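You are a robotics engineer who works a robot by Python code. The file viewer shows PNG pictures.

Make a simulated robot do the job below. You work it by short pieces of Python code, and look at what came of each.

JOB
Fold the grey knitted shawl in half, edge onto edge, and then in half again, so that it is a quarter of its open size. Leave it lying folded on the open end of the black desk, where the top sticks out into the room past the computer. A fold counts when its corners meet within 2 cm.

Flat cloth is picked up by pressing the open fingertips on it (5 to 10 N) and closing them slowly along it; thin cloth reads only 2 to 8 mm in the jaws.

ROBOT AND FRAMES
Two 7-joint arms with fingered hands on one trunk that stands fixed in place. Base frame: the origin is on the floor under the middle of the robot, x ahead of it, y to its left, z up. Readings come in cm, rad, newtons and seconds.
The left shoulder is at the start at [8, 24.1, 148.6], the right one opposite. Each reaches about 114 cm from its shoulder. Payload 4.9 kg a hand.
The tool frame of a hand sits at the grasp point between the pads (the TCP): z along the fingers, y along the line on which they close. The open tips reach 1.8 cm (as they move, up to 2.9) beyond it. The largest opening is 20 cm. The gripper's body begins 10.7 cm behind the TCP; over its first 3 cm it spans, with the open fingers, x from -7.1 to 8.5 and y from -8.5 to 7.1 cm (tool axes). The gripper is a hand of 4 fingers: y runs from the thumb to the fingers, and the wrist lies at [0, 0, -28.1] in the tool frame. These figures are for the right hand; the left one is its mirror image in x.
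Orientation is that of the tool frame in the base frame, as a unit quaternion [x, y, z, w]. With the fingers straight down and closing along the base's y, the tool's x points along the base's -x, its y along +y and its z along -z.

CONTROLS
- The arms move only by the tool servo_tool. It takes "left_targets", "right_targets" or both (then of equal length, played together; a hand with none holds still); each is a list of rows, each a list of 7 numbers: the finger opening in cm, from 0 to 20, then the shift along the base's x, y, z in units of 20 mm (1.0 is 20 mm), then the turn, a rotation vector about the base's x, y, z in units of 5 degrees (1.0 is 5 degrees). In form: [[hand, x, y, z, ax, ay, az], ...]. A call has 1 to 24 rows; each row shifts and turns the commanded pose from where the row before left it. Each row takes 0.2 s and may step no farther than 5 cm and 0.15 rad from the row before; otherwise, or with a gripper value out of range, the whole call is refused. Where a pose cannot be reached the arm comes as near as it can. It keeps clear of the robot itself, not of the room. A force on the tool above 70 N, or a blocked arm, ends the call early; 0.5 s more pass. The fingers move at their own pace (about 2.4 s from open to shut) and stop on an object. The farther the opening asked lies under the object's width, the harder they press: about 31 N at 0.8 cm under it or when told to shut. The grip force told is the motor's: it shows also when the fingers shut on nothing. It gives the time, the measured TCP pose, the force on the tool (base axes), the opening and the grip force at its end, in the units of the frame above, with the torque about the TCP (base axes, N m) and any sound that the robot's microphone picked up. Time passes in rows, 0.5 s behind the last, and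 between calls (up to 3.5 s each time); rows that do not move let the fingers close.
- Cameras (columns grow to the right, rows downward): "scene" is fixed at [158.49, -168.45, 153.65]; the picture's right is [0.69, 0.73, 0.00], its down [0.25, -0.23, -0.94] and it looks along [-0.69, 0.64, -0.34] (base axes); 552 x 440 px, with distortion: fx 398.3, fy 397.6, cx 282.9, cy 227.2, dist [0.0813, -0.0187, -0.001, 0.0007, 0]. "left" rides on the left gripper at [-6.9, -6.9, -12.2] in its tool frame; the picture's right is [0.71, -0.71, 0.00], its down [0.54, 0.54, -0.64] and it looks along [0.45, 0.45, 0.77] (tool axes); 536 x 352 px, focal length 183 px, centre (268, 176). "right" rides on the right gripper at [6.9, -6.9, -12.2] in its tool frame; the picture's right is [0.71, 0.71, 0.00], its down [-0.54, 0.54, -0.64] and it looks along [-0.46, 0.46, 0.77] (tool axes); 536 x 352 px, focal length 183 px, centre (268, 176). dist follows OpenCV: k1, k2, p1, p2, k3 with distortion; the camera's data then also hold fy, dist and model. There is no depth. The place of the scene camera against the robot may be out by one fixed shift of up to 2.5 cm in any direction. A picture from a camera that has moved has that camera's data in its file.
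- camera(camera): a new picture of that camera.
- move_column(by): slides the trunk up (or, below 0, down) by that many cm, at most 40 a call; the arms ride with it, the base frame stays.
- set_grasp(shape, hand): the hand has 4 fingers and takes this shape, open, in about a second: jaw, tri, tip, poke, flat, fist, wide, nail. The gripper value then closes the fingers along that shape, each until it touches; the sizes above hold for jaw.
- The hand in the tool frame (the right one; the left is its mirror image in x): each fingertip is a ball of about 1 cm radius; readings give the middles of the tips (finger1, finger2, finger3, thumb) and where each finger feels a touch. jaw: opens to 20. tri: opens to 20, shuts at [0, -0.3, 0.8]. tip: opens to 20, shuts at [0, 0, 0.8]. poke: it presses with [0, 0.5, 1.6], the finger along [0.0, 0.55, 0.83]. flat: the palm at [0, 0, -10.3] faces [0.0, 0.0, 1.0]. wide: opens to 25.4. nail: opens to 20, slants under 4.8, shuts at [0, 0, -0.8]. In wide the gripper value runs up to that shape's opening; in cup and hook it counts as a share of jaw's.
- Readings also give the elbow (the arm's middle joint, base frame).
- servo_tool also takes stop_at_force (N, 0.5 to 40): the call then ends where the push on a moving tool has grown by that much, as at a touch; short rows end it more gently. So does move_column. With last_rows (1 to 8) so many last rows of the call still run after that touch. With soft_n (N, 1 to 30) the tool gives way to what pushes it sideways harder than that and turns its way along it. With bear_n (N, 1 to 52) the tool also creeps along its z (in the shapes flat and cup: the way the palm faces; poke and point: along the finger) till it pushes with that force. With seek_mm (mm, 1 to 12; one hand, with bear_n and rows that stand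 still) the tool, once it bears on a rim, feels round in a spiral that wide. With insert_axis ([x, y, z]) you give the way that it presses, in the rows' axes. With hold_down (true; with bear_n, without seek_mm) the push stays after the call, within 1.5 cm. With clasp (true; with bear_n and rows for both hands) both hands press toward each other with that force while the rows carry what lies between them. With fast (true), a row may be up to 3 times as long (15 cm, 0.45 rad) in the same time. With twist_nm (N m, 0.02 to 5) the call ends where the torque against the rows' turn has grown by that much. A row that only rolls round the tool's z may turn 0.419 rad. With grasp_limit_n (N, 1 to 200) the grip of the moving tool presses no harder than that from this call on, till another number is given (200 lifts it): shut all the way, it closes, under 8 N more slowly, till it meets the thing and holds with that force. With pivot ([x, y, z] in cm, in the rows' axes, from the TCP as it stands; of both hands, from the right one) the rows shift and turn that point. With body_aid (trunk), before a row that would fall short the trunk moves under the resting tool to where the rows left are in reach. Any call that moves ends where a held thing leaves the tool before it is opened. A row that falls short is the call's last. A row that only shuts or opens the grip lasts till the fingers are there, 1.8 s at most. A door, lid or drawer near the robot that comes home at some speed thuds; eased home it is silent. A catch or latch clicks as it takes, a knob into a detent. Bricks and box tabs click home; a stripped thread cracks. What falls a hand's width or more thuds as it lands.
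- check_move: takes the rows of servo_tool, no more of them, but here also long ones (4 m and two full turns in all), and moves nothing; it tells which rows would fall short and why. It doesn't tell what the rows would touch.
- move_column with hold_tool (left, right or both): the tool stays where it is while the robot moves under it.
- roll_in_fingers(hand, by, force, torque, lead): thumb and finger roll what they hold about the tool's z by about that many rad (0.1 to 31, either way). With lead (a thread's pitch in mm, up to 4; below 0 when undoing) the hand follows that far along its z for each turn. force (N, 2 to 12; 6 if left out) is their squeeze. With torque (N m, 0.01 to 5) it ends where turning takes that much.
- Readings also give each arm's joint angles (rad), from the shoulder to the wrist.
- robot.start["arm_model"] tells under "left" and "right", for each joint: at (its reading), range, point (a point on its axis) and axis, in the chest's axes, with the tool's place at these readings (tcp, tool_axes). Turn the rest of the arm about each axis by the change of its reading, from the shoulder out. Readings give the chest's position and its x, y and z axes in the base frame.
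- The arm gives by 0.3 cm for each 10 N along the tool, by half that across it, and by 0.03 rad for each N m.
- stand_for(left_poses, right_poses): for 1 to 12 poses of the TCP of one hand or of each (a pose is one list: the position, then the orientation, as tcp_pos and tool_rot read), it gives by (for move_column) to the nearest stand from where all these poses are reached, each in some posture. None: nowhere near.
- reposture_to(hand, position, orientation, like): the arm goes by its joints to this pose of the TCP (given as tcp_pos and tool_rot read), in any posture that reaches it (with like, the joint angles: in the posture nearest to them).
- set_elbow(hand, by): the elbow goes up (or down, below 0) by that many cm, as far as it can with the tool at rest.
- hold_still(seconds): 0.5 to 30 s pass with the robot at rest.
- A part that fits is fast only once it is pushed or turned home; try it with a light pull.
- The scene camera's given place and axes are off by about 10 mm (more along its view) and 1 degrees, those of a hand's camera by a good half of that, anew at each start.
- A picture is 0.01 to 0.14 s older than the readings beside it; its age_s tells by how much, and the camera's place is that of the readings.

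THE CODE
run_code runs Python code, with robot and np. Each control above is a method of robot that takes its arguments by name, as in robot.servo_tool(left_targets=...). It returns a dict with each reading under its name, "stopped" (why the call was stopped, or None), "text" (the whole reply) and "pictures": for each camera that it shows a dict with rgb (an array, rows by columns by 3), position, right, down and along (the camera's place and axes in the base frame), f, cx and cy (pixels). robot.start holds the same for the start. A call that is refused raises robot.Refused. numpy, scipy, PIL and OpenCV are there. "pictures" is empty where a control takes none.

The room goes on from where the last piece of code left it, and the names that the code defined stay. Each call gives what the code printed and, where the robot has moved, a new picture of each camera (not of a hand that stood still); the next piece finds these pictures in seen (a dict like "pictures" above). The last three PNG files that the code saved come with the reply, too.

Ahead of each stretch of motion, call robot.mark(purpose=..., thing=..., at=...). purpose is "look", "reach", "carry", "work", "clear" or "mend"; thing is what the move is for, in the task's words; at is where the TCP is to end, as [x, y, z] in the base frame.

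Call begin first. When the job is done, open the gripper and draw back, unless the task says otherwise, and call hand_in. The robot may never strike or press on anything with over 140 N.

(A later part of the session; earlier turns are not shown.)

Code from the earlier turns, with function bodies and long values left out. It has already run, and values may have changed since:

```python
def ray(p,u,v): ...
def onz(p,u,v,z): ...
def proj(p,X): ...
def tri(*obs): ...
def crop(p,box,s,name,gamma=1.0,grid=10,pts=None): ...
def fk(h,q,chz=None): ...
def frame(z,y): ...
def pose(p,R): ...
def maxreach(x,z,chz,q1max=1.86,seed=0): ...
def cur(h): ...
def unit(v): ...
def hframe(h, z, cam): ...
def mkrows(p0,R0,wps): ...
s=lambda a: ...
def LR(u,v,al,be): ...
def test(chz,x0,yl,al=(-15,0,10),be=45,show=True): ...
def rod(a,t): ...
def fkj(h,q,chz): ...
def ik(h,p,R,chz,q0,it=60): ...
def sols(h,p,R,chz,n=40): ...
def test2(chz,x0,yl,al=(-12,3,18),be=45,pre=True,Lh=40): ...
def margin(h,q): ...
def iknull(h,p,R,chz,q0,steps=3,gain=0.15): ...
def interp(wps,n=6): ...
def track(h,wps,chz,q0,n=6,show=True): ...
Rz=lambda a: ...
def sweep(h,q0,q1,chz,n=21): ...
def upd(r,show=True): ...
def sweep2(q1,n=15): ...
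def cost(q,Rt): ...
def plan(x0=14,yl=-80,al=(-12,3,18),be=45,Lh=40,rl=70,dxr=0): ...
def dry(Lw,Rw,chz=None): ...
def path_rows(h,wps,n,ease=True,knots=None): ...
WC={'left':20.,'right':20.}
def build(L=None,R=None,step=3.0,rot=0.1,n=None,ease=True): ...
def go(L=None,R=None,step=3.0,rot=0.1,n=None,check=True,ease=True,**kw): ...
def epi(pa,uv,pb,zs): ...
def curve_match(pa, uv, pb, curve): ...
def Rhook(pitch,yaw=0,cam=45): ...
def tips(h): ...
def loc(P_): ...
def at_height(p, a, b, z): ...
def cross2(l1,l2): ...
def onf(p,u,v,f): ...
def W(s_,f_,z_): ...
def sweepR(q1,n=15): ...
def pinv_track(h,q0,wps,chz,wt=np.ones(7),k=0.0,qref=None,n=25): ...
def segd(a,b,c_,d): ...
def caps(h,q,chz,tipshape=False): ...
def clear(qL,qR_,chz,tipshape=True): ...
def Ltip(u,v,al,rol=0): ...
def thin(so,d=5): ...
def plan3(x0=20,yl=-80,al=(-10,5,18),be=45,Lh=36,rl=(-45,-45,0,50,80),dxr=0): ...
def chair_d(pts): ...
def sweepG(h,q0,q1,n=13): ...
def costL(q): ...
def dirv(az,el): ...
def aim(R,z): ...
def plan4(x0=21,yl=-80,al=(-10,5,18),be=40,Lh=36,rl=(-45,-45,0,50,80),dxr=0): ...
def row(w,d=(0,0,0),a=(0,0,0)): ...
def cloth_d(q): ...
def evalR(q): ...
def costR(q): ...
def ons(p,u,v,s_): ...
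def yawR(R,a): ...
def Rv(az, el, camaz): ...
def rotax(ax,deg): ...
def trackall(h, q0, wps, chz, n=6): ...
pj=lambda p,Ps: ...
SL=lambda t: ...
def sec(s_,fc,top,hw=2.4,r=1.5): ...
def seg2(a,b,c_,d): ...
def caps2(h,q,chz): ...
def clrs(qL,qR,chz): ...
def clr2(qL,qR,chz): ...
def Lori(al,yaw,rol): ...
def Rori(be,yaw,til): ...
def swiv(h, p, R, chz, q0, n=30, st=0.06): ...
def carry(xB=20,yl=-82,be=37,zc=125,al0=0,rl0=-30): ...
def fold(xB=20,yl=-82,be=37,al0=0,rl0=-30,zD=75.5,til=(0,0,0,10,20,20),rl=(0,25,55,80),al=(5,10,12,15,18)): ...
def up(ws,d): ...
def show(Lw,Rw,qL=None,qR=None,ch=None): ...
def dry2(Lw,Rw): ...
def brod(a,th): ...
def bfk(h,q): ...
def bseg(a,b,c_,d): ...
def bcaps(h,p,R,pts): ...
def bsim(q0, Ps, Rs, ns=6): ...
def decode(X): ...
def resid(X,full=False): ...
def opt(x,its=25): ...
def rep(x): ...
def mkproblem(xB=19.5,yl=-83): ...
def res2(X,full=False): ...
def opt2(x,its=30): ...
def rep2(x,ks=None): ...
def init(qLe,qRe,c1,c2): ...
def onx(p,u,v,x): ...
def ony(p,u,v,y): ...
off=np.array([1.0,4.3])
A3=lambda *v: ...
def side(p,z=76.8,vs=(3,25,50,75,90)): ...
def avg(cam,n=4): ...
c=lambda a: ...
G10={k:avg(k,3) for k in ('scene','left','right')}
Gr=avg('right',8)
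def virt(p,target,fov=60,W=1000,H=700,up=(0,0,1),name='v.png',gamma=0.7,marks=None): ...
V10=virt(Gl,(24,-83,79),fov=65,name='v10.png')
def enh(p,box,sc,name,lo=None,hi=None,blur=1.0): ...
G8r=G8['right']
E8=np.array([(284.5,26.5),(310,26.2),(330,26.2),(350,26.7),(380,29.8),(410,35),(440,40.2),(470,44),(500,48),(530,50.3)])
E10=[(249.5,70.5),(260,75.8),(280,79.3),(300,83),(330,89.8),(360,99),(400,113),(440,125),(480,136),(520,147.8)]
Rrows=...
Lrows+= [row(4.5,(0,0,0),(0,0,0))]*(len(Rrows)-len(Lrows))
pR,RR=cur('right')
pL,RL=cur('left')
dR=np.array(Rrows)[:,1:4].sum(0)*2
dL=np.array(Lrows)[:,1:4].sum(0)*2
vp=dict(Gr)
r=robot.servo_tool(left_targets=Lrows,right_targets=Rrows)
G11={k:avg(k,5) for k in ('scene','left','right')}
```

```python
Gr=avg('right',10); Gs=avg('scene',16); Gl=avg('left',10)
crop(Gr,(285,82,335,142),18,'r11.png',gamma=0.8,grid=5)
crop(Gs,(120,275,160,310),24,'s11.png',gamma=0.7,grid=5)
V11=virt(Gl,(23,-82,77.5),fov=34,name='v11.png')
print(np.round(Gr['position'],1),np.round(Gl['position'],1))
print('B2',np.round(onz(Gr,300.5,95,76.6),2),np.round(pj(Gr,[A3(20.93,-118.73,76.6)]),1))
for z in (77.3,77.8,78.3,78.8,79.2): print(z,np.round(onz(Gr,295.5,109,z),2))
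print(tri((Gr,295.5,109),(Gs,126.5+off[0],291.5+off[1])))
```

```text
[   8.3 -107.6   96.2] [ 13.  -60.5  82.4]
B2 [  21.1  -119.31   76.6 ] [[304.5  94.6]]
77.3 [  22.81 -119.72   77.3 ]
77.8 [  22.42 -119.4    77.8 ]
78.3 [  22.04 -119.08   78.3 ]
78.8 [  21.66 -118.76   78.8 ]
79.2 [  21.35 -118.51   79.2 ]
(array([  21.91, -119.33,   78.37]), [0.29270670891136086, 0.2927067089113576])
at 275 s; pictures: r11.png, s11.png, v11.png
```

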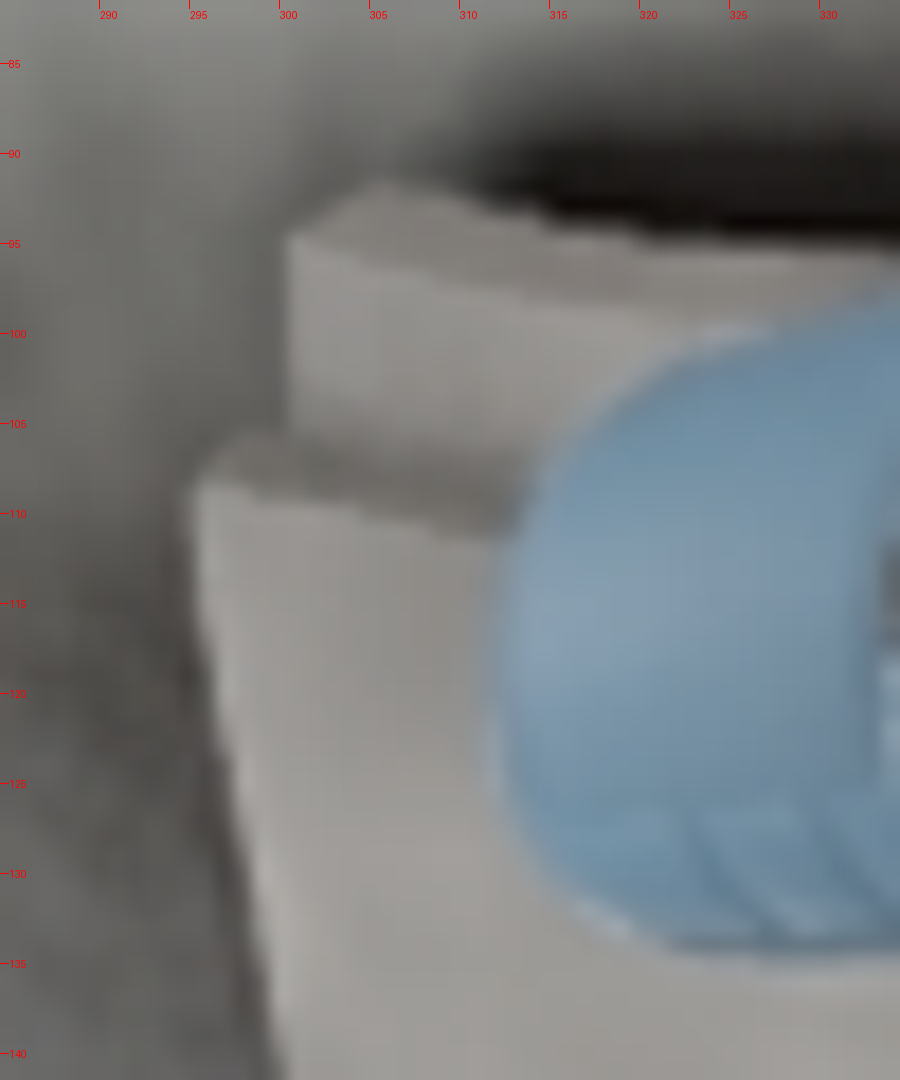

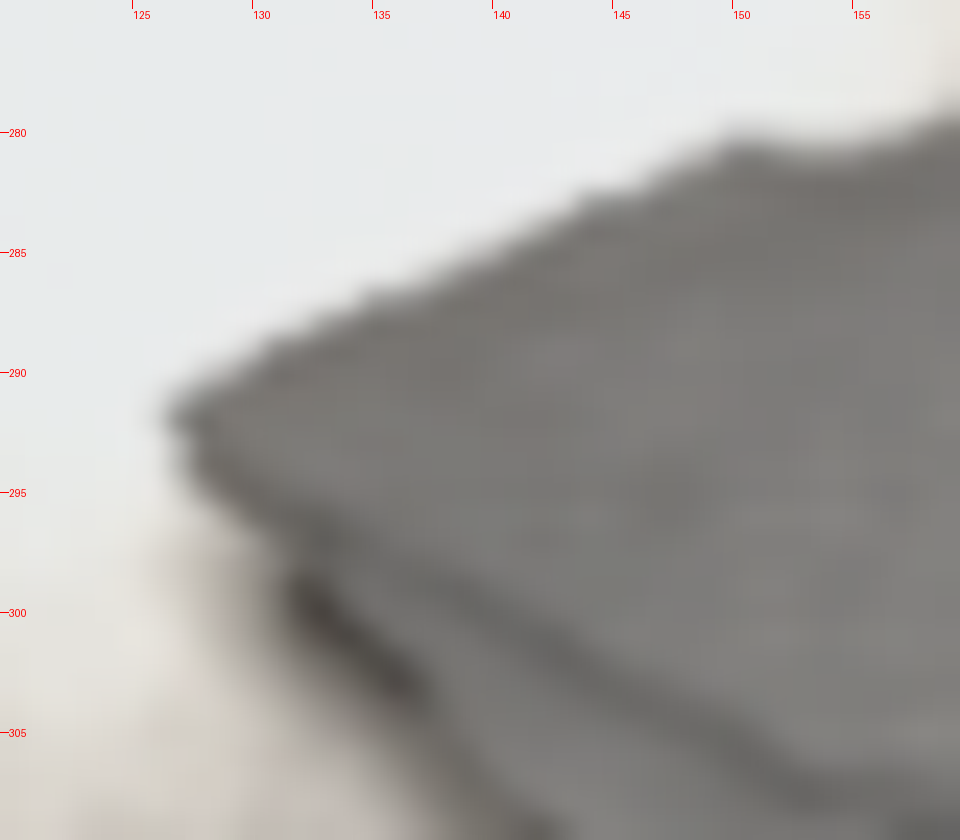

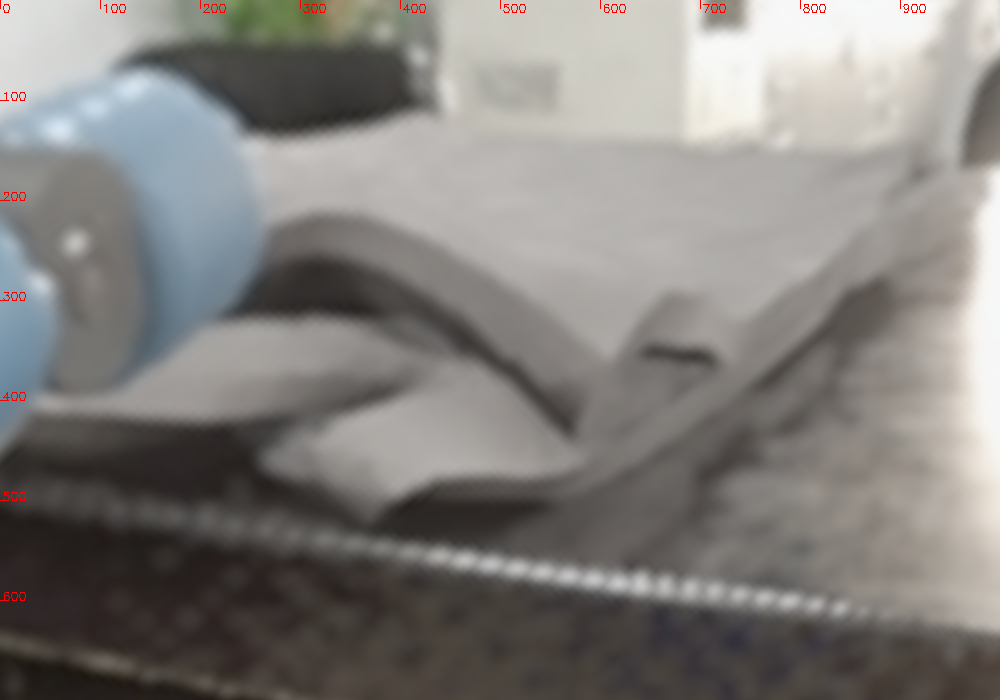

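```python
for nm,uv,zs in [('Qtip',(372,520),(75.5,75.8)),('Qleft',(260,462),(75.5,76,76.5)),('L2edge',(560,485),(75.8,76.4,77)),('Pbot',(580,430),(76.5,77,77.5,78)),('Ptop',(605,365),(77.5,78,78.5,79)),('arch',(320,215),(78.5,79.5,80.5)),('hump',(320,320),(77,78,79)),('lump',(680,295),(78,78.5,79)),('gap',(680,355),(77.3,77.8,78.3))]:
    print(nm,[np.round(onz(V11,*uv,z),1) for z in zs])
print('Q tri',tri((V11,372,520),(V10,395,603)))
print('Qleft tri',tri((V11,260,462),(V10,318,520)))
print('hump tri',tri((V11,320,318),(V10,385,390)))
for uv in [(0,490),(430,555),(640,588),(850,612)]: print('desk',np.round(onz(V11,*uv,75.5),1))
crop(Gr,(436,110,536,170),10,'r11b.png',gamma=0.8,grid=10)
for uv,z in [((500,131),76.4),((500,137),77.3),((500,144),77.5),((500,149),78.5),((450,124),76.4),((450,139),78.5)]: print(uv,np.round(onz(Gr,*uv,z),1))
```

```text
Qtip [array([ 23.8, -79.5,  75.5]), array([ 23.3, -78.6,  75.8])]
Qleft [array([ 26.8, -81.3,  75.5]), array([ 25.8, -79.8,  76. ]), array([ 24.8, -78.3,  76.5])]
L2edge [array([ 21.7, -81.2,  75.8]), array([ 20.9, -79.3,  76.4]), array([ 20.1, -77.4,  77. ])]
Pbot [array([ 21.6, -81.7,  76.5]), array([ 20.9, -79.9,  77. ]), array([ 20.1, -78.1,  77.5]), array([ 19.4, -76.3,  78. ])]
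Ptop [array([ 21.2, -81.7,  77.5]), array([ 20.4, -79.5,  78. ]), array([ 19.5, -77.4,  78.5]), array([ 18.7, -75.2,  79. ])]
arch [array([ 29.7, -88. ,  78.5]), array([ 25.4, -80.9,  79.5]), array([ 21.1, -73.9,  80.5])]
hump [array([ 28.1, -85.2,  77. ]), array([ 25.3, -80.7,  78. ]), array([ 22.5, -76.1,  79. ])]
lump [array([ 21.2, -84.9,  78. ]), array([ 20.3, -82.1,  78.5]), array([ 19.3, -79.4,  79. ])]
gap [array([ 20.8, -83.7,  77.3]), array([ 20. , -81.4,  77.8]), array([ 19.3, -79.1,  78.3])]
Q tri (array([ 23.91, -79.69,  75.42]), [0.0030085685610109912, 0.0030085685610194883])
Qleft tri (array([ 26.59, -80.94,  75.79]), [0.1593966605026607, 0.159396660502639])
hump tri (array([ 25.79, -81.7 ,  78.05]), [0.2551227802017365, 0.2551227802017226])
desk [ 29.5 -78.4  75.5]
desk [ 22.4 -78.5  75.5]
desk [ 19.5 -78.4  75.5]
desk [ 16.9 -78.7  75.5]
(500, 131) [  20.7 -100.9   76.4]
(500, 137) [  20.7 -100.9   77.3]
(500, 144) [  21.1 -100.6   77.5]
(500, 149) [  20.9 -100.8   78.5]
(450, 124) [  21.  -104.    76.4]
(450, 139) [  21.  -103.7   78.5]
at 275 s; pictures: r11b.png
```

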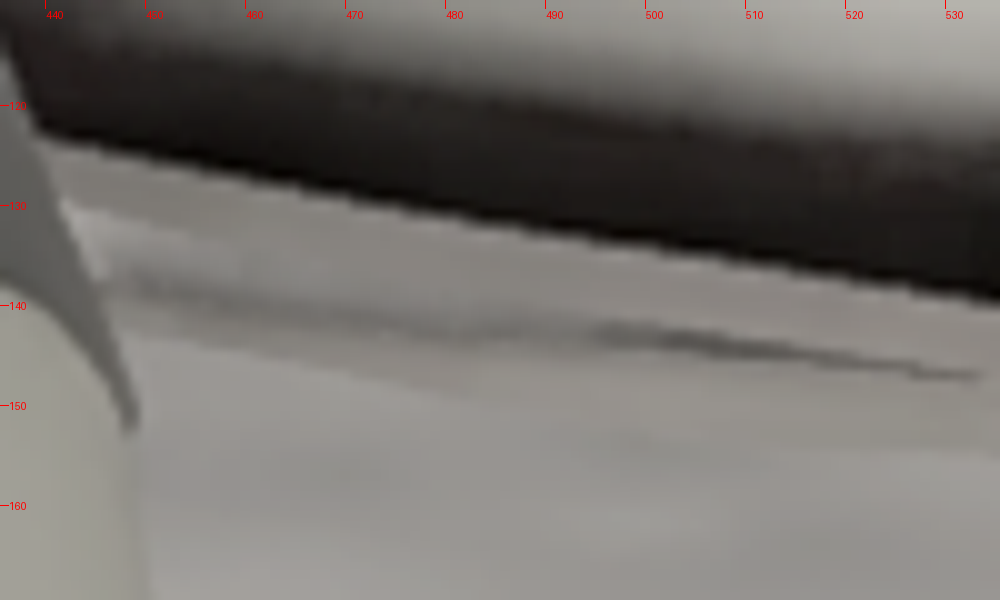

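```python
top=[A3(20.93,-118.73,76.6),A3(20.86,-117.17,77.2),A3(20.84,-115.35,77.24),A3(20.84,-113.75,77.28),A3(20.94,-111.69,77.28),A3(21.11,-109.87,77.36),A3(21.36,-107.75,77.52),A3(21.53,-106,77.56),A3(21.67,-104.5,77.54),A3(21.68,-103.25,77.74)]
bot=[onz(G10['right'],258,67.5,75.8),onz(G10['right'],275,72.3,76.3),onz(G10['right'],300,74.7,76.35),onz(G10['right'],330,78.3,76.4),onz(G10['right'],360,84.3,76.45),onz(G10['right'],400,95,76.6),onz(G10['right'],440,107,76.65),onz(G10['right'],480,118.5,76.65),onz(G10['right'],520,129,76.8)]
print(np.round(bot,1))
print(np.round(pj(Gr,top),1)); print(np.round(pj(Gr,bot),1))
crop(Gr,(285,80,395,135),9,'r11.png',gamma=0.8,grid=10,pts=pj(Gr,top+bot))
crop(Gr,(426,105,536,160),9,'r11b.png',gamma=0.8,grid=10,pts=pj(Gr,top+bot))
```

```text
[[  21.  -118.5   75.8]
 [  20.9 -116.4   76.3]
 [  20.8 -114.3   76.4]
 [  20.7 -112.1   76.4]
 [  20.8 -110.3   76.4]
 [  21.  -108.1   76.6]
 [  21.2 -106.3   76.6]
 [  21.4 -104.7   76.6]
 [  21.5 -103.4   76.8]]
[[304.5  94.6]
 [313.5  98.9]
 [327.5 101.9]
 [340.8 105. ]
 [359.5 109.8]
 [376.9 115.6]
 [398.6 123.7]
 [418.5 130.2]
 [437.  135.7]
 [453.8 141.3]]
[[309.2  92.3]
 [322.4  96.7]
 [339.7  99.4]
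 [358.9 102.9]
 [376.6 107.3]
 [398.5 114.1]
 [418.8 121. ]
 [437.7 127.1]
 [454.9 132.4]]
at 275 s; pictures: r11.png, r11b.png
```

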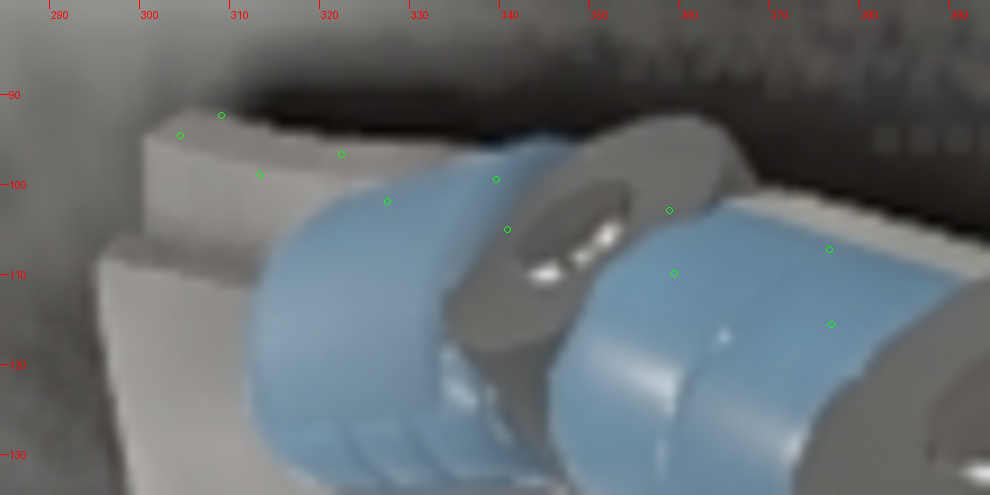

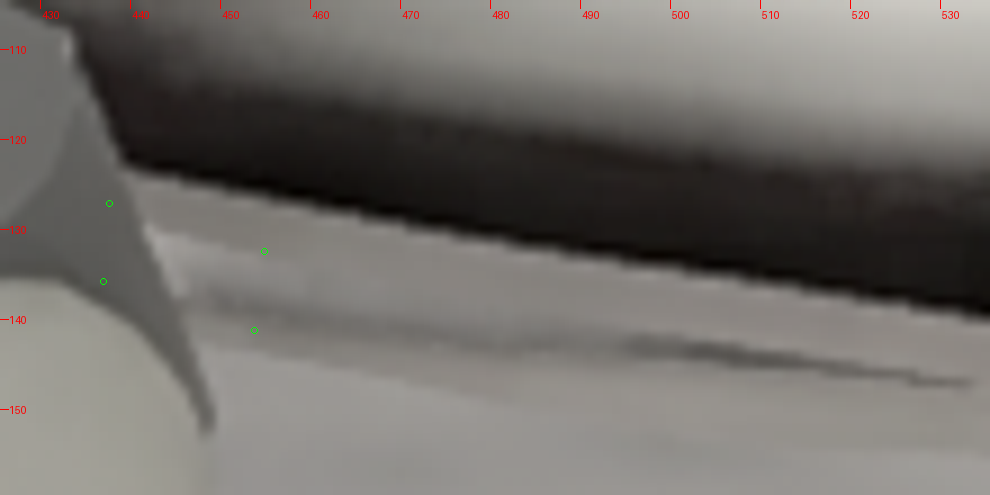

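```python
def vcam(h,p,R):
    sg=1 if h=='right' else -1
    return dict(position=p+R@A3(6.9*sg,-6.9,-12.2),right=R@A3(0.707,0.707*sg,0),down=R@A3(-0.543*sg,0.543,-0.64),along=R@A3(-0.453*sg,0.453,0.768),f=183,cx=268,cy=176)
def fpts(p,R,w):
    r_=w/2+1; out={}
    for nm,d in (('f1',(1,0)),('f2',(0,1)),('f3',(-1,0)),('th',(0,-1))):
        out[nm]=p+R@A3(d[0]*r_,d[1]*r_,0.8 if w>18 else 1.8); out[nm+'k']=p+R@A3(d[0]*min(r_+3,10.7),d[1]*min(r_+3,10.7),-4.5)
    out['cam']=p+R@A3(6.9,-6.9,-12.2)
    return out
for (p,be,yw,til,w) in [(A3(13,-116,86),25,0,40,10),(A3(13,-116,86),20,0,45,10),(A3(14,-118,85.5),22,0,48,10),(A3(14,-118,88),22,0,52,16),(A3(14,-120,89),22,0,55,20)]:
    R=Rori(be,yw,til); vc=vcam('right',p,R); fp=fpts(p,R,w)
    print(p,be,til,w,'cam',np.round(vc['position'],1),'low',{k:round(v[2],1) for k,v in fp.items() if v[2]<84})
    print('   corner px',np.round(pj(vc,[A3(21,-118.7,77),A3(21,-108,77)]),0).tolist(),'fingers',np.round(pj(vc,[fp['f1'],fp['f1k'],fp['th'],fp['thk']]),0).tolist(), dry2([(pL+dL,RL,4.5)],[(p,R,w)])[:200])
for uv,z in [((415,345),47),((430,222),100),((385,260),90),((360,330),47),((470,345),47)]:
    print('chair',uv,np.round(onz(Gs,*uv,z),0))
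```

```text
[  13. -116.   86.] 25 40 10 cam [  -1.6 -110.8   88.2] low {'f1': np.float64(80.6), 'f1k': np.float64(83.0), 'th': np.float64(83.4)}
   corner px [[287.0, 119.0], [372.0, 135.0]] fingers [[322.0, 115.0], [412.0, 123.0], [214.0, 115.0], [124.0, 123.0]] right hand would fall short: row 1 (row 1: joint 1, 3, 5 at its end (1 is at the shoulder); short by 5.8 cm and 0.349 rad; another posture of the arm reaches the last pose; with body_aid the robot loo
[  13. -116.   86.] 20 45 10 cam [  -2.  -111.8   87.2] low {'f1': np.float64(80.8), 'f1k': np.float64(83.0), 'th': np.float64(82.8)}
   corner px [[280.0, 111.0], [366.0, 123.0]] fingers [[322.0, 115.0], [412.0, 123.0], [214.0, 115.0], [124.0, 123.0]] right hand would fall short: row 1 (row 1: joint 1, 3, 5 at its end (1 is at the shoulder); short by 6.1 cm and 0.454 rad; another posture of the arm reaches the last pose; with body_aid the robot loo
[  14.  -118.    85.5] 22 48 10 cam [  -0.9 -113.4   85.8] low {'f1': np.float64(80.2), 'f1k': np.float64(82.0), 'th': np.float64(82.3)}
   corner px [[296.0, 109.0], [394.0, 123.0]] fingers [[322.0, 115.0], [412.0, 123.0], [214.0, 115.0], [124.0, 123.0]] right hand would fall short: row 1 (row 1: joint 1, 3, 5 at its end (1 is at the shoulder); short by 6.1 cm and 0.489 rad; another posture of the arm reaches the last pose; with body_aid the robot loo
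[  14. -118.   88.] 22 52 16 cam [  -0.9 -113.4   87.3] low {'f1': np.float64(80.5), 'f1k': np.float64(82.9), 'th': np.float64(83.4)}
   corner px [[301.0, 83.0], [404.0, 92.0]] fingers [[358.0, 86.0], [457.0, 95.0], [178.0, 86.0], [79.0, 95.0]] right hand would fall short: row 1 (row 1: joint 1, 3, 5 at its end (1 is at the shoulder); short by 5.6 cm and 0.541 rad; another posture of the arm reaches the last pose; with body_aid the robot loo
[  14. -120.   89.] 22 55 20 cam [  -0.9 -115.4   87.5] low {'f1': np.float64(80.5), 'f1k': np.float64(83.6), 'th': np.float64(83.9)}
   corner px [[321.0, 69.0], [434.0, 77.0]] fingers [[394.0, 65.0], [457.0, 95.0], [142.0, 65.0], [79.0, 95.0]] right hand would fall short: row 1 (row 1: joint 1, 3, 5 at its end (1 is at the shoulder); short by 6.4 cm and 0.593 rad; no clear posture reaches the last pose from here; it does with the tool turne
chair (415, 345) [ 91. -27.  47.]
chair (430, 222) [ 86. -18. 100.]
chair (385, 260) [ 83. -44.  90.]
chair (360, 330) [ 68. -35.  47.]
chair (470, 345) [106.  -9.  47.]
at 275 s; pictures: scene
```

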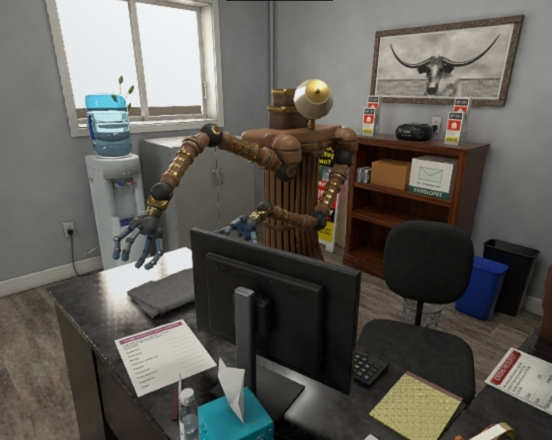

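```python
pR,RR=cur('right'); pL,RL=cur('left')
def okR(wps):
    rows=mkrows(pR,RR,wps) if False else None
from scipy.spatial.transform import Rotation as Rot
def rows_to(p0,R0,p1,R1,w,n):
    d=(np.array(p1)-p0)/n; a=Rot.from_matrix(R1@R0.T).as_rotvec()/n
    return [[w,*(d/2),*(np.degrees(a)/5)] for _ in range(n)]
def Rdir(az,el,rol):
    # tool z: azimuth az from -y toward +x, el down; camera side rolled from the underside toward -x by rol
    z=A3(s(az)*c(el),-c(az)*c(el),-s(el)); dn=A3(0,0,-1); dn=dn-z*(dn@z); dn/=np.linalg.norm(dn)
    sd=np.cross(dn,z); sd=sd if sd[0]<0 else -sd
    k=dn*c(rol)+sd*s(rol); m=np.cross(z,k)
    x=(k+m)/np.sqrt(2); y=(m-k)/np.sqrt(2)
    return np.stack([x,y,z],1)
zz=RR[:,2]; print('now az,el',np.degrees(np.arctan2(zz[0],-zz[1])),np.degrees(np.arcsin(-zz[2])))
for rol in (40,50,60,70,80):
    print(rol,np.degrees(Rot.from_matrix(Rdir(19,50.5,rol)@RR.T).magnitude()).round(1),np.linalg.det(Rdir(19,50.5,rol)).round(2))
res=[]
for az,el,rol in [(10,35,70),(10,25,80),(0,25,80),(20,30,60),(20,35,50),(0,35,70),(10,15,85),(20,20,70),(30,35,45)]:
  for x,y in [(12,-116),(12,-121)]:
    R=Rdir(az,el,rol); p=A3(x,y,85); fp=fpts(p,R,10); low=min(v[2]-(1.0 if len(k)==2 else 2.0) for k,v in fp.items()); p[2]+=77.5-low
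    vc=vcam('right',p,R); t=robot.check_move(right_targets=rows_to(pR,RR,p,R,10,8))['text']
    d=A3(21,-118.5,77)-vc['position']
    print((az,el,rol),np.round(p,1),'cam',np.round(vc['position'],1),'elev',round(np.degrees(np.arctan2(-d[2],d[0])),0),'px',np.round(pj(vc,[A3(21,-118.7,77),A3(21,-110,77)]),0).tolist(),t.split('\n')[0][:110])
```

```text
now az,el 18.92911044814437 50.13153450937375
40 25.8 1.0
50 15.8 1.0
60 5.8 1.0
70 4.2 1.0
80 14.2 1.0
(10, 35, 70) [  12. -116.   84.] cam [   0.9 -105.9   88.3] elev 29.0 px [[311.0, 177.0], [369.0, 216.0]] right hand would fall short: row 4, 5, 6, 7, 8 (row 4: joint 1, 3 at its end (1 is at the shoulder); short by 
(10, 35, 70) [  12. -121.   84.] cam [   0.9 -110.9   88.3] elev 29.0 px [[341.0, 197.0], [420.0, 250.0]] right hand would fall short: row 6, 7, 8 (row 6: joint 1, 3 at its end (1 is at the shoulder); short by 1.5 cm
(10, 25, 80) [  12.  -116.    84.3] cam [   0.5 -106.1   87.9] elev 28.0 px [[312.0, 183.0], [359.0, 236.0]] right hand would fall short: row 3, 4, 5, 6, 7, 8 (row 3: joint 1, 3 at its end (1 is at the shoulder); short 
(10, 25, 80) [  12.  -121.    84.3] cam [   0.5 -111.1   87.9] elev 28.0 px [[336.0, 210.0], [398.0, 281.0]] right hand would fall short: row 5, 6, 7, 8 (row 5: joint 1, 3 at its end (1 is at the shoulder); short by 1.6
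(0, 25, 80) [  12.  -116.    84.3] cam [   2.4 -104.2   87.9] elev 30.0 px [[319.0, 192.0], [373.0, 243.0]] right hand would fall short: row 5, 6, 7, 8 (row 5: joint 1, 3 at its end (1 is at the shoulder); short by 1.2
(0, 25, 80) [  12.  -121.    84.3] cam [   2.4 -109.2   87.9] elev 30.0 px [[346.0, 218.0], [425.0, 293.0]] every row is in reach
(20, 30, 60) [  12.  -116.    84.8] cam [  -0.4 -106.7   86.7] elev 24.0 px [[320.0, 159.0], [379.0, 199.0]] right hand would fall short: row 3, 4, 5, 6, 7, 8 (row 3: joint 1, 3 at its end (1 is at the shoulder); short 
(20, 30, 60) [  12.  -121.    84.8] cam [  -0.4 -111.7   86.7] elev 24.0 px [[350.0, 179.0], [428.0, 233.0]] right hand would fall short: row 4, 5, 6, 7, 8 (row 4: joint 1, 3 at its end (1 is at the shoulder); short by 
(20, 35, 50) [  12.  -116.    84.4] cam [   0.3 -105.8   86.3] elev 24.0 px [[320.0, 154.0], [387.0, 183.0]] right hand would fall short: row 3, 4, 5, 6, 7, 8 (row 3: joint 1, 3 at its end (1 is at the shoulder); short 
(20, 35, 50) [  12.  -121.    84.4] cam [   0.3 -110.8   86.3] elev 24.0 px [[354.0, 169.0], [446.0, 209.0]] right hand would fall short: row 4, 5, 6, 7, 8 (row 4: joint 1, 3 at its end (1 is at the shoulder); short by 
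(0, 35, 70) [  12. -116.   84.] cam [   2.8 -104.1   88.3] elev 32.0 px [[319.0, 184.0], [385.0, 219.0]] right hand would fall short: row 6, 7, 8 (row 6: joint 1, 3 at its end (1 is at the shoulder); short by 1.0 cm
(0, 35, 70) [  12. -121.   84.] cam [   2.8 -109.1   88.3] elev 32.0 px [[352.0, 202.0], [449.0, 254.0]] every row is in reach
(10, 15, 85) [  12. -116.   85.] cam [   0.3 -105.9   87.3] elev 27.0 px [[321.0, 188.0], [357.0, 250.0]] right hand would fall short: row 3, 4, 5, 6, 7, 8 (row 3: joint 1, 3 at its end (1 is at the shoulder); short 
(10, 15, 85) [  12. -121.   85.] cam [   0.3 -110.9   87.3] elev 27.0 px [[340.0, 220.0], [389.0, 304.0]] right hand would fall short: row 4, 5, 6, 7, 8 (row 4: joint 1, 3 at its end (1 is at the shoulder); short by 
(20, 20, 70) [  12.  -116.    85.6] cam [  -0.9 -107.3   86.7] elev 24.0 px [[329.0, 163.0], [376.0, 217.0]] right hand would fall short: row 3, 4, 5, 6, 7, 8 (row 3: joint 1, 3 at its end (1 is at the shoulder); short 
(20, 20, 70) [  12.  -121.    85.6] cam [  -0.9 -112.3   86.7] elev 24.0 px [[354.0, 191.0], [414.0, 261.0]] right hand would fall short: row 3, 4, 5, 6, 7, 8 (row 3: joint 1, 3 at its end (1 is at the shoulder); short 
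(30, 35, 45) [  12.  -116.    84.4] cam [  -1.  -107.4   85.8] elev 22.0 px [[312.0, 145.0], [378.0, 173.0]] right hand would fall short: row 3, 4, 5, 6, 7, 8 (row 3: joint 1, 3 at its end (1 is at the shoulder); short 
(30, 35, 45) [  12.  -121.    84.4] cam [  -1.  -112.4   85.8] elev 22.0 px [[347.0, 159.0], [431.0, 196.0]] right hand would fall short: row 3, 4, 5, 6, 7, 8 (row 3: joint 1, 3 at its end (1 is at the shoulder); short
at 275 s; pictures: scene
```

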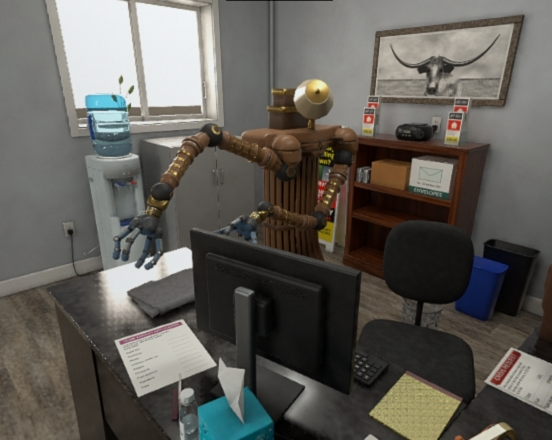

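```python
for az,el,rol,x,y,w in [(0,25,20,12,-122,6),(0,30,20,12,-122,6),(5,30,25,14,-122,6),(0,30,30,12,-123,6),(0,35,15,12,-122,6),(0,30,30,10,-126,6),(5,30,30,12,-126,6),(10,32,30,14,-126,6),(10,35,30,13,-128,6),(15,35,30,14,-130,6)]:
    R=Rdir(az,el,rol); p=A3(x,y,85); fp=fpts(p,R,w); low=min(v[2]-(1.0 if len(k)==2 else 2.2) for k,v in fp.items()); p[2]+=77.0-low
    vc=vcam('right',p,R); t=robot.check_move(right_targets=rows_to(pR,RR,p,R,w,10))['text']
    d=A3(21,-118.5,77)-vc['position']
    fp=fpts(p,R,w)
    print((az,el,rol),np.round(p,1),'cam',np.round(vc['position'],1),'elev',round(np.degrees(np.arctan2(-d[2],d[0])),0),'px',np.round(pj(vc,[A3(21,-118.7,77),A3(21,-113,77)]),0).tolist(),'maxx',round(max(v[0] for v in fp.values()),1),t.split('\n')[0][:100])
print(np.round(pj(vc,[fp['f1'],fp['f1k']]),0))
```

```text
(0, 25, 20) [  12. -122.   83.] cam [   8.7 -107.1   79.9] elev 13.0 px [[419.0, 139.0], [544.0, 151.0]] maxx 18.3 right hand would fall short: row 5, 6, 7 (row 5: joint 1, 3 at its end (1 is at the shoulder); short
(0, 30, 20) [  12.  -122.    82.4] cam [   8.7 -106.8   80.6] elev 16.0 px [[410.0, 143.0], [529.0, 146.0]] maxx 18.3 every row is in reach
(5, 30, 25) [  14.  -122.    82.6] cam [   8.6 -107.4   81.1] elev 18.0 px [[385.0, 143.0], [487.0, 150.0]] maxx 20.3 every row is in reach
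(0, 30, 30) [  12.  -123.    82.8] cam [   7.1 -108.2   81.6] elev 18.0 px [[418.0, 161.0], [543.0, 179.0]] maxx 18.8 every row is in reach
(0, 35, 15) [  12.  -122.    81.9] cam [   9.5 -106.6   81.1] elev 20.0 px [[406.0, 136.0], [523.0, 121.0]] maxx 18.1 every row is in reach
(0, 30, 30) [  10.  -126.    82.8] cam [   5.1 -111.2   81.6] elev 16.0 px [[485.0, 181.0], [710.0, 222.0]] maxx 16.8 every row is in reach
(5, 30, 30) [  12.  -126.    82.8] cam [   5.9 -111.7   81.6] elev 17.0 px [[458.0, 170.0], [651.0, 204.0]] maxx 18.5 every row is in reach
(10, 32, 30) [  14.  -126.    82.5] cam [   6.6 -112.2   81.8] elev 19.0 px [[433.0, 160.0], [605.0, 186.0]] maxx 20.2 every row is in reach
(10, 35, 30) [  13.  -128.    82.2] cam [   5.6 -114.2   82.3] elev 19.0 px [[473.0, 171.0], [710.0, 202.0]] maxx 19.2 every row is in reach
(15, 35, 30) [  14.  -130.    82.2] cam [   5.4 -116.9   82.3] elev 19.0 px [[508.0, 175.0], [822.0, 222.0]] maxx 19.8 every row is in reach
[[302. 132.]
 [369. 151.]]
at 275 s; pictures: scene
```

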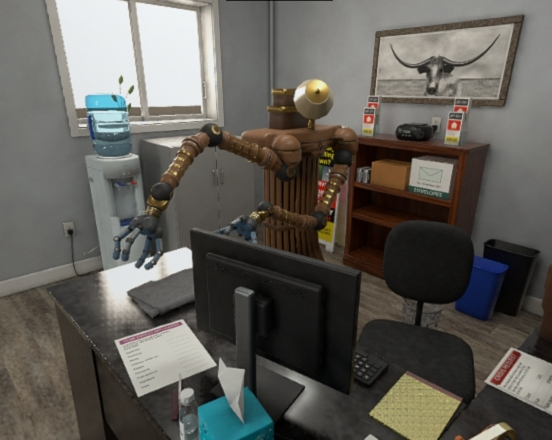

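```python
R1=Rdir(2,30,30); p1=A3(12,-123,82)
pm=A3(14.5,-118.5,87); Rm=Rot.from_rotvec(Rot.from_matrix(R1@RR.T).as_rotvec()*0.5).as_matrix()@RR
for p_,R_,w_ in ((pm,Rm,6),(p1,R1,3)):
    fp=fpts(p_,R_,w_); print({k:np.round(v,1).tolist() for k,v in fp.items() if v[2]<86})
vc=vcam('right',p1,R1); print(np.round(pj(vc,[A3(21,-118.7,77),A3(21,-113,77)]),0))
robot.mark(purpose="look",thing="corners of the folded shawl",at=p1.tolist())
r=go(R=[(pm,Rm,6),(p1,R1,3)],n=13)
Gr2=avg('right',10)
V12=virt(Gr2,(21,-117,77.3),fov=34,name='v12.png',gamma=0.6)
```

```text
{'f1': [14.1, -117.4, 82.8], 'f1k': [12.6, -110.8, 84.4], 'f2': [18.7, -118.9, 85.7]}
{'f1': [12.7, -123.3, 79.0], 'f1k': [13.2, -116.4, 79.6], 'f2': [14.5, -124.8, 81.7], 'f2k': [17.2, -119.6, 85.5], 'f3': [11.4, -125.8, 83.2], 'th': [9.6, -124.3, 80.5], 'thk': [6.5, -118.6, 83.0], 'cam': [6.6, -108.4, 80.8]}
[[410. 171.]
 [525. 195.]]
NOT MOVED: right hand would fall short: row 5, 6 (row 5: joint 1, 3 at its end (1 is at the shoulder); short by 0.5 cm and 0.035 rad; another posture of the arm reaches the last pose; with body_aid the robot looks for a place from which the rows are in reach)
right fingertips at the last pose, as now bent (base frame): [[13.5, -120.6, 76.6], [17.9, -124.2, 82.9], [10.6, -126.5, 86.5], [6.2, -123.0, 80.2]]
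at 275 s; pictures: scene, v12.png
```

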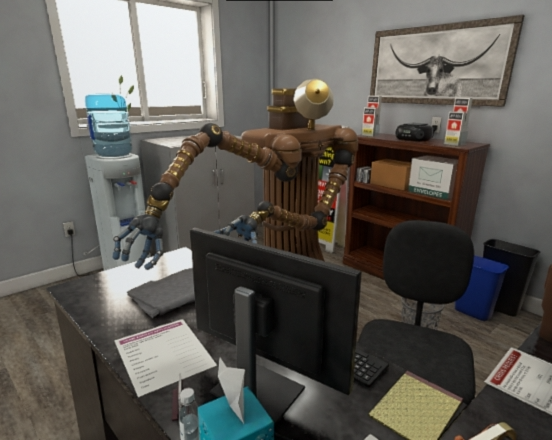

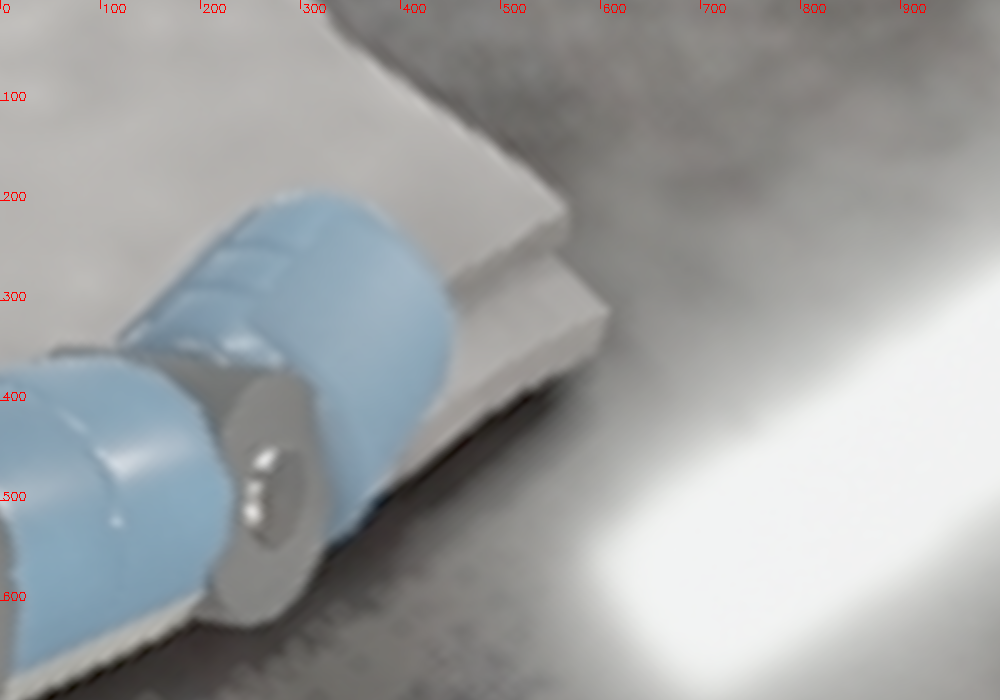

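```python
pm=A3(16.5,-120,87.3)
r=go(R=[(pm,Rm,4),(p1,R1,3)],n=12)
Gr2=avg('right',10)
V12=virt(Gr2,(21,-117,77.3),fov=34,name='v12.png',gamma=0.6)
```

```text
t 277.9 stopped None chest [0.07, -0.66, 109.61]
  left [22.19, -73.05, 84.67] F [0.2, 0.1, 0.1] w 4.43 g 0.1 q [-1.246, 0.749, -0.316, 1.326, -0.009, -0.838, 0.236] elb [17.6, -7.91, 79.5]
  right [12.08, -122.88, 82.11] F [-0.1, 0.5, 0.2] w 2.91 g 0.0 q [1.871, 1.873, -2.498, 1.22, 0.534, -0.403, 0.744] elb [-2.79, -66.34, 119.72]
   right joints allow a turn about the tool's z of : [2.269, -3.84]
at 278 s; pictures: scene, right, v12.png
```

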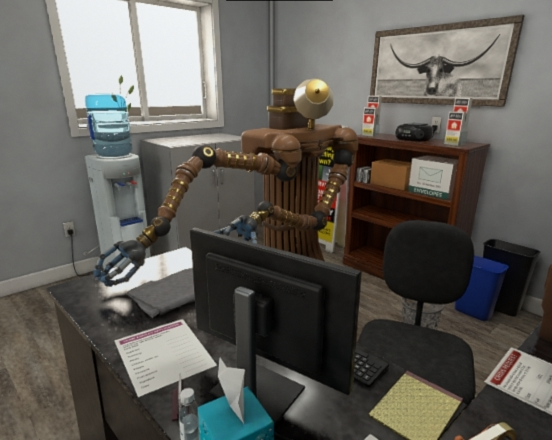

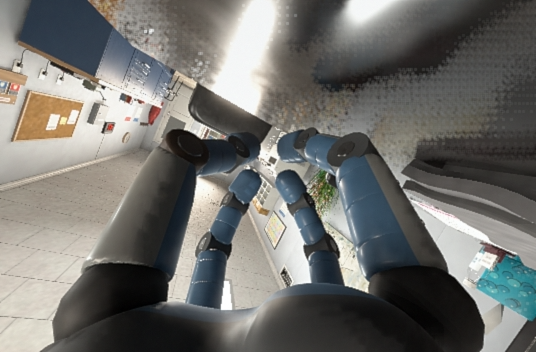

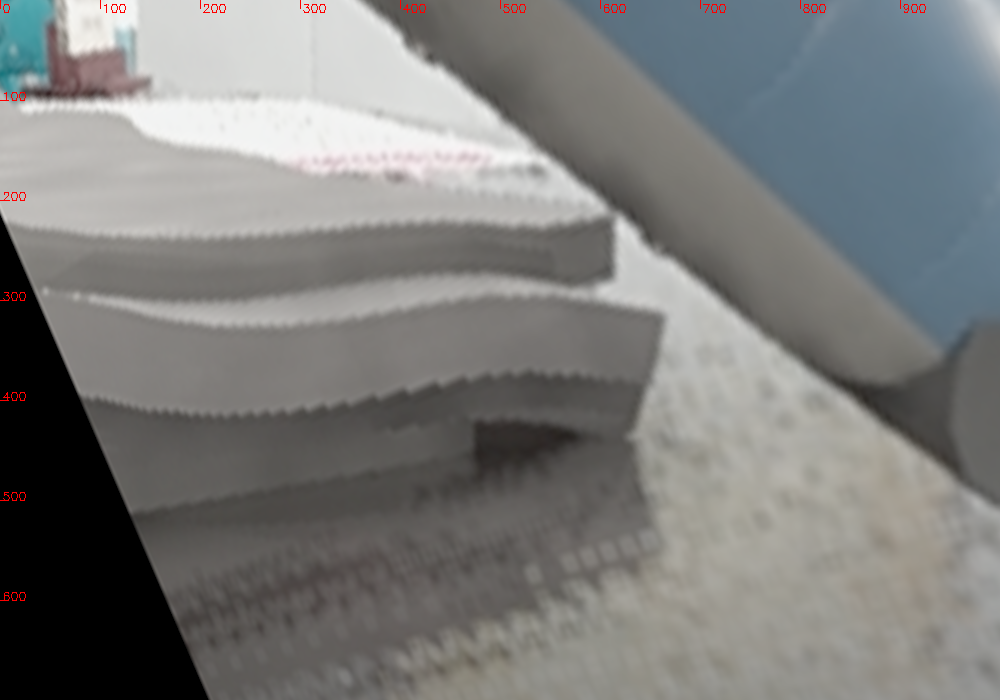

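```python
V12z=virt(Gr2,(21,-118,77),fov=18,name='v12z.png',gamma=0.5)
print(np.round(Gr2['position'],2))
print('A1 top',tri((V12,612,215),(Gr,295.3,108.5)),'A1 bot',tri((V12,612,282),(Gr,298,105.5)))
print('A2 top',tri((V12,665,316),(Gr,300.5,94.7)),'A2 bot',tri((V12,650,383),(Gr,305.5,91.5)))
for z in (75.3,75.5,75.7): print(z,'B1',np.round(onz(V12,476,460,z),2),'L1 edge',np.round(onz(V12,300,492,z),2),np.round(onz(V12,150,512,z),2),'B2',np.round(onz(V12,635,437,z),2))
for x in (21,21.5,22,22.5,23): print(x,'B1',np.round(onx(V12,476,460,x),2),'B2',np.round(onx(V12,635,437,x),2))
```

```text
[   6.68 -108.43   80.87]
A1 top (array([  21.83, -118.98,   78.49]), [0.0054890506999011315, 0.005489050699928503]) A1 bot (array([  21.89, -119.04,   77.71]), [0.012432488519165345, 0.01243248851914323])
A2 top (array([  20.42, -118.71,   77.59]), [0.012088318874998918, 0.012088318874987309]) A2 bot (array([  20.3 , -118.42,   76.92]), [0.007907703924194215, 0.007907703924194674])
75.3 B1 [  23.59 -118.2    75.3 ] L1 edge [  23.47 -115.78   75.3 ] [  23.63 -114.03   75.3 ] B2 [  23.47 -120.53   75.3 ]
75.5 B1 [  22.98 -117.85   75.5 ] L1 edge [  22.86 -115.51   75.5 ] [  23.02 -113.83   75.5 ] B2 [  22.86 -120.09   75.5 ]
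75.7 B1 [  22.37 -117.5    75.7 ] L1 edge [  22.26 -115.25   75.7 ] [  22.41 -113.63   75.7 ] B2 [  22.26 -119.66   75.7 ]
21 B1 [  21.   -116.71   76.15] B2 [  21.   -118.75   76.12]
21.5 B1 [  21.5  -117.     75.99] B2 [  21.5  -119.11   75.95]
22 B1 [  22.   -117.28   75.82] B2 [  22.   -119.47   75.79]
22.5 B1 [  22.5  -117.57   75.66] B2 [  22.5  -119.83   75.62]
23 B1 [  23.   -117.86   75.49] B2 [  23.   -120.19   75.45]
at 278 s; pictures: v12z.png
```

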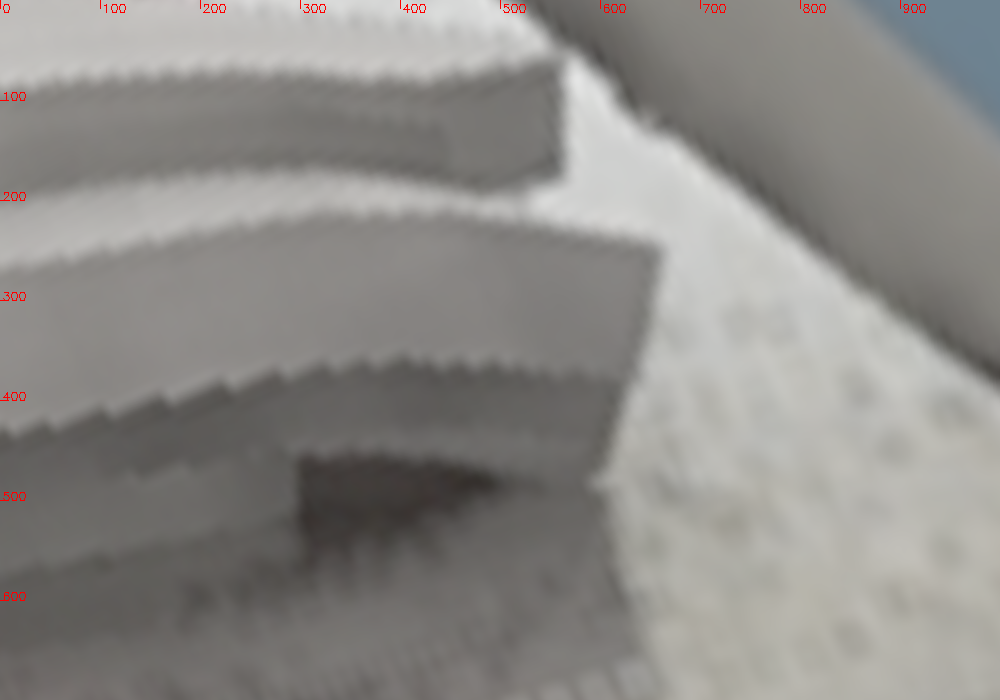

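```python
def ispic(v): return isinstance(v,dict) and 'rgb' in v and 'position' in v
for k,v in list(globals().items()):
    if ispic(v): print(k,np.round(v['position'],1),np.asarray(v['rgb']).shape)
    elif isinstance(v,dict) and v and all(ispic(x) for x in v.values()): print(k,{a:np.round(b['position'],1).tolist() for a,b in v.items() if a!='scene'},list(v.keys()))
```

```text
seen {'right': [6.7, -108.4, 80.9], 'left': [13.0, -60.5, 82.4]} ['scene', 'right', 'left']
S0 [ 158.5 -168.4  153.6] (440, 552, 3)
R0 [ 59.  -52.8 121.9] (352, 536, 3)
L0 [ 56.2   0.2 132.5] (352, 536, 3)
L1 [ 34.5  -2.9 108.8] (352, 536, 3)
S1 {'right': [86.1, -25.1, 118.3], 'left': [43.0, -26.0, 98.8]} ['scene', 'right', 'left']
L2a [ 39.6 -32.7 108.3] (352, 536, 3)
S2 {'right': [102.1, -15.8, 110.0], 'left': [59.6, -15.8, 99.5]} ['scene', 'right', 'left']
L3 [ 55.1 -28.1 113.8] (352, 536, 3)
R3 [ 53.5 -21.4  72.5] (352, 536, 3)
S3 {'left': [59.1, -16.4, 101.7], 'right': [46.7, -43.9, 85.9]} ['left', 'right', 'scene']
pb [ 158.5 -168.4  153.6] (440, 552, 3)
L4 [ 49.2 -22.8 101.6] (352, 536, 3)
R4 [ 46.1 -34.2  87.6] (352, 536, 3)
L5 [ 54.5 -20.3  95.9] (352, 536, 3)
S5 [ 158.5 -168.4  153.6] (440, 552, 3)
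R5 [ 46.1 -34.2  87.6] (352, 536, 3)
L6 [ 54.4 -20.5  95.9] (352, 536, 3)
L7 [ 46.2 -24.4 107.8] (352, 536, 3)
S7 [ 158.5 -168.4  153.6] (440, 552, 3)
R7 [ 46.2 -34.3  87.6] (352, 536, 3)
R8 [ 44.9 -42.   80.8] (352, 536, 3)
R9 [ 32.7 -25.9  80.9] (352, 536, 3)
R10 [ 31.1 -34.7  71.7] (352, 536, 3)
L11 [ 57.4 -17.3 103.2] (352, 536, 3)
S11 [ 158.5 -168.4  153.6] (440, 552, 3)
R11 [ 31.1 -34.7  71.7] (352, 536, 3)
L12 [ 46.5 -24.3 107.9] (352, 536, 3)
S12 [ 158.5 -168.4  153.6] (440, 552, 3)
R12 [ 31.9 -36.2  77.2] (352, 536, 3)
L13 [ 43.3 -27.2 106.9] (352, 536, 3)
S13 [ 158.5 -168.4  153.6] (440, 552, 3)
R13 [ 31.  -37.8  73.7] (352, 536, 3)
R14 [ 39.8 -32.1  74.8] (352, 536, 3)
L14 [ 43.2 -27.2 106.9] (352, 536, 3)
S14 [ 158.5 -168.4  153.6] (440, 552, 3)
R15 [ 41.2 -29.6  74.3] (352, 536, 3)
L15 [ 43.2 -27.2 106.9] (352, 536, 3)
R16 [ 42.1 -31.2  74. ] (352, 536, 3)
L16 [ 43.2 -27.2 106.9] (352, 536, 3)
S16 [ 158.5 -168.4  153.6] (440, 552, 3)
R17 [ 30.4 -39.4  69.5] (352, 536, 3)
L17 [ 43.2 -27.2 106.9] (352, 536, 3)
S17 [ 158.5 -168.4  153.6] (440, 552, 3)
R18 [ 30.4 -39.4  69.5] (352, 536, 3)
L18 [ 50.5 -28.5 115.3] (352, 536, 3)
S18 [ 158.5 -168.4  153.6] (440, 552, 3)
pr [  24.5 -106.6   99.3] (352, 536, 3)
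ps [ 158.5 -168.4  153.6] (440, 552, 3)
S4 {'left': [59.1, -16.5, 101.7], 'right': [46.7, -43.9, 85.9]} ['left', 'right', 'scene']
V1 [ 41.3 -35.2  80.7] (352, 536, 3)
V2 [ 37.4 -27.8  77.7] (352, 536, 3)
PLf [ 45.2 -25.3 106.3] (352, 536, 3)
V3 [ 37.4 -27.9  77.7] (352, 536, 3)
V4 [ 37.6 -28.   77.8] (352, 536, 3)
V5 [ 34.8 -25.4  81.3] (352, 536, 3)
V6 [ 34.9 -25.8  74.3] (352, 536, 3)
V7 [ 46.7 -21.5  70.9] (352, 536, 3)
V8 [ 46.7 -22.6  70.8] (352, 536, 3)
V9 [ 20.5 -70.6  82.4] (700, 1000, 3)
G {'right': [11.8, -108.0, 132.3], 'left': [7.5, -72.3, 116.3]} ['scene', 'right', 'left']
G2 {'right': [9.0, -108.2, 127.4], 'left': [8.4, -73.2, 123.2]} ['scene', 'right', 'left']
pa [  24.5 -107.2   99.2] (352, 536, 3)
G3 {'right': [8.9, -107.5, 125.5], 'left': [17.7, -74.1, 130.9]} ['scene', 'right', 'left']
G4 {'right': [21.6, -107.4, 117.9], 'left': [19.6, -72.0, 108.5]} ['scene', 'right', 'left']
G5 {'right': [24.6, -109.3, 99.3], 'left': [32.8, -70.6, 83.1]} ['scene', 'right', 'left']
G6 {'right': [24.6, -109.2, 99.3], 'left': [32.6, -70.8, 80.1]} ['scene', 'right', 'left']
G7 {'right': [24.5, -107.2, 99.2], 'left': [32.6, -68.9, 80.1]} ['scene', 'right', 'left']
g {'right': [24.5, -107.2, 99.2], 'left': [32.6, -68.9, 80.1]} ['scene', 'right', 'left']
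G8 {'right': [19.5, -107.3, 94.4], 'left': [20.5, -70.6, 82.4]} ['scene', 'right', 'left']
G9 {'left': [20.5, -70.6, 82.4], 'right': [19.5, -107.3, 94.4]} ['scene', 'left', 'right']
G10 {'left': [16.8, -70.6, 80.1], 'right': [14.9, -107.5, 87.7]} ['scene', 'left', 'right']
Gr [   8.3 -107.6   96.2] (352, 536, 3)
Gl [ 13.  -60.5  82.4] (352, 536, 3)
Gs [ 158.5 -168.4  153.6] (440, 552, 3)
V10 [ 16.8 -70.6  80.1] (700, 1000, 3)
G8r [  19.5 -107.3   94.4] (352, 536, 3)
vp [   8.3 -107.5   96.3] (352, 536, 3)
G11 {'left': [13.0, -60.5, 82.4], 'right': [8.3, -107.6, 96.2]} ['scene', 'left', 'right']
V11 [ 13.  -60.5  82.4] (700, 1000, 3)
Gr2 [   6.7 -108.4   80.9] (352, 536, 3)
V12 [   6.7 -108.4   80.9] (700, 1000, 3)
V12z [   6.7 -108.4   80.9] (700, 1000, 3)
at 278 s; pictures: none, as the robot has not moved
```

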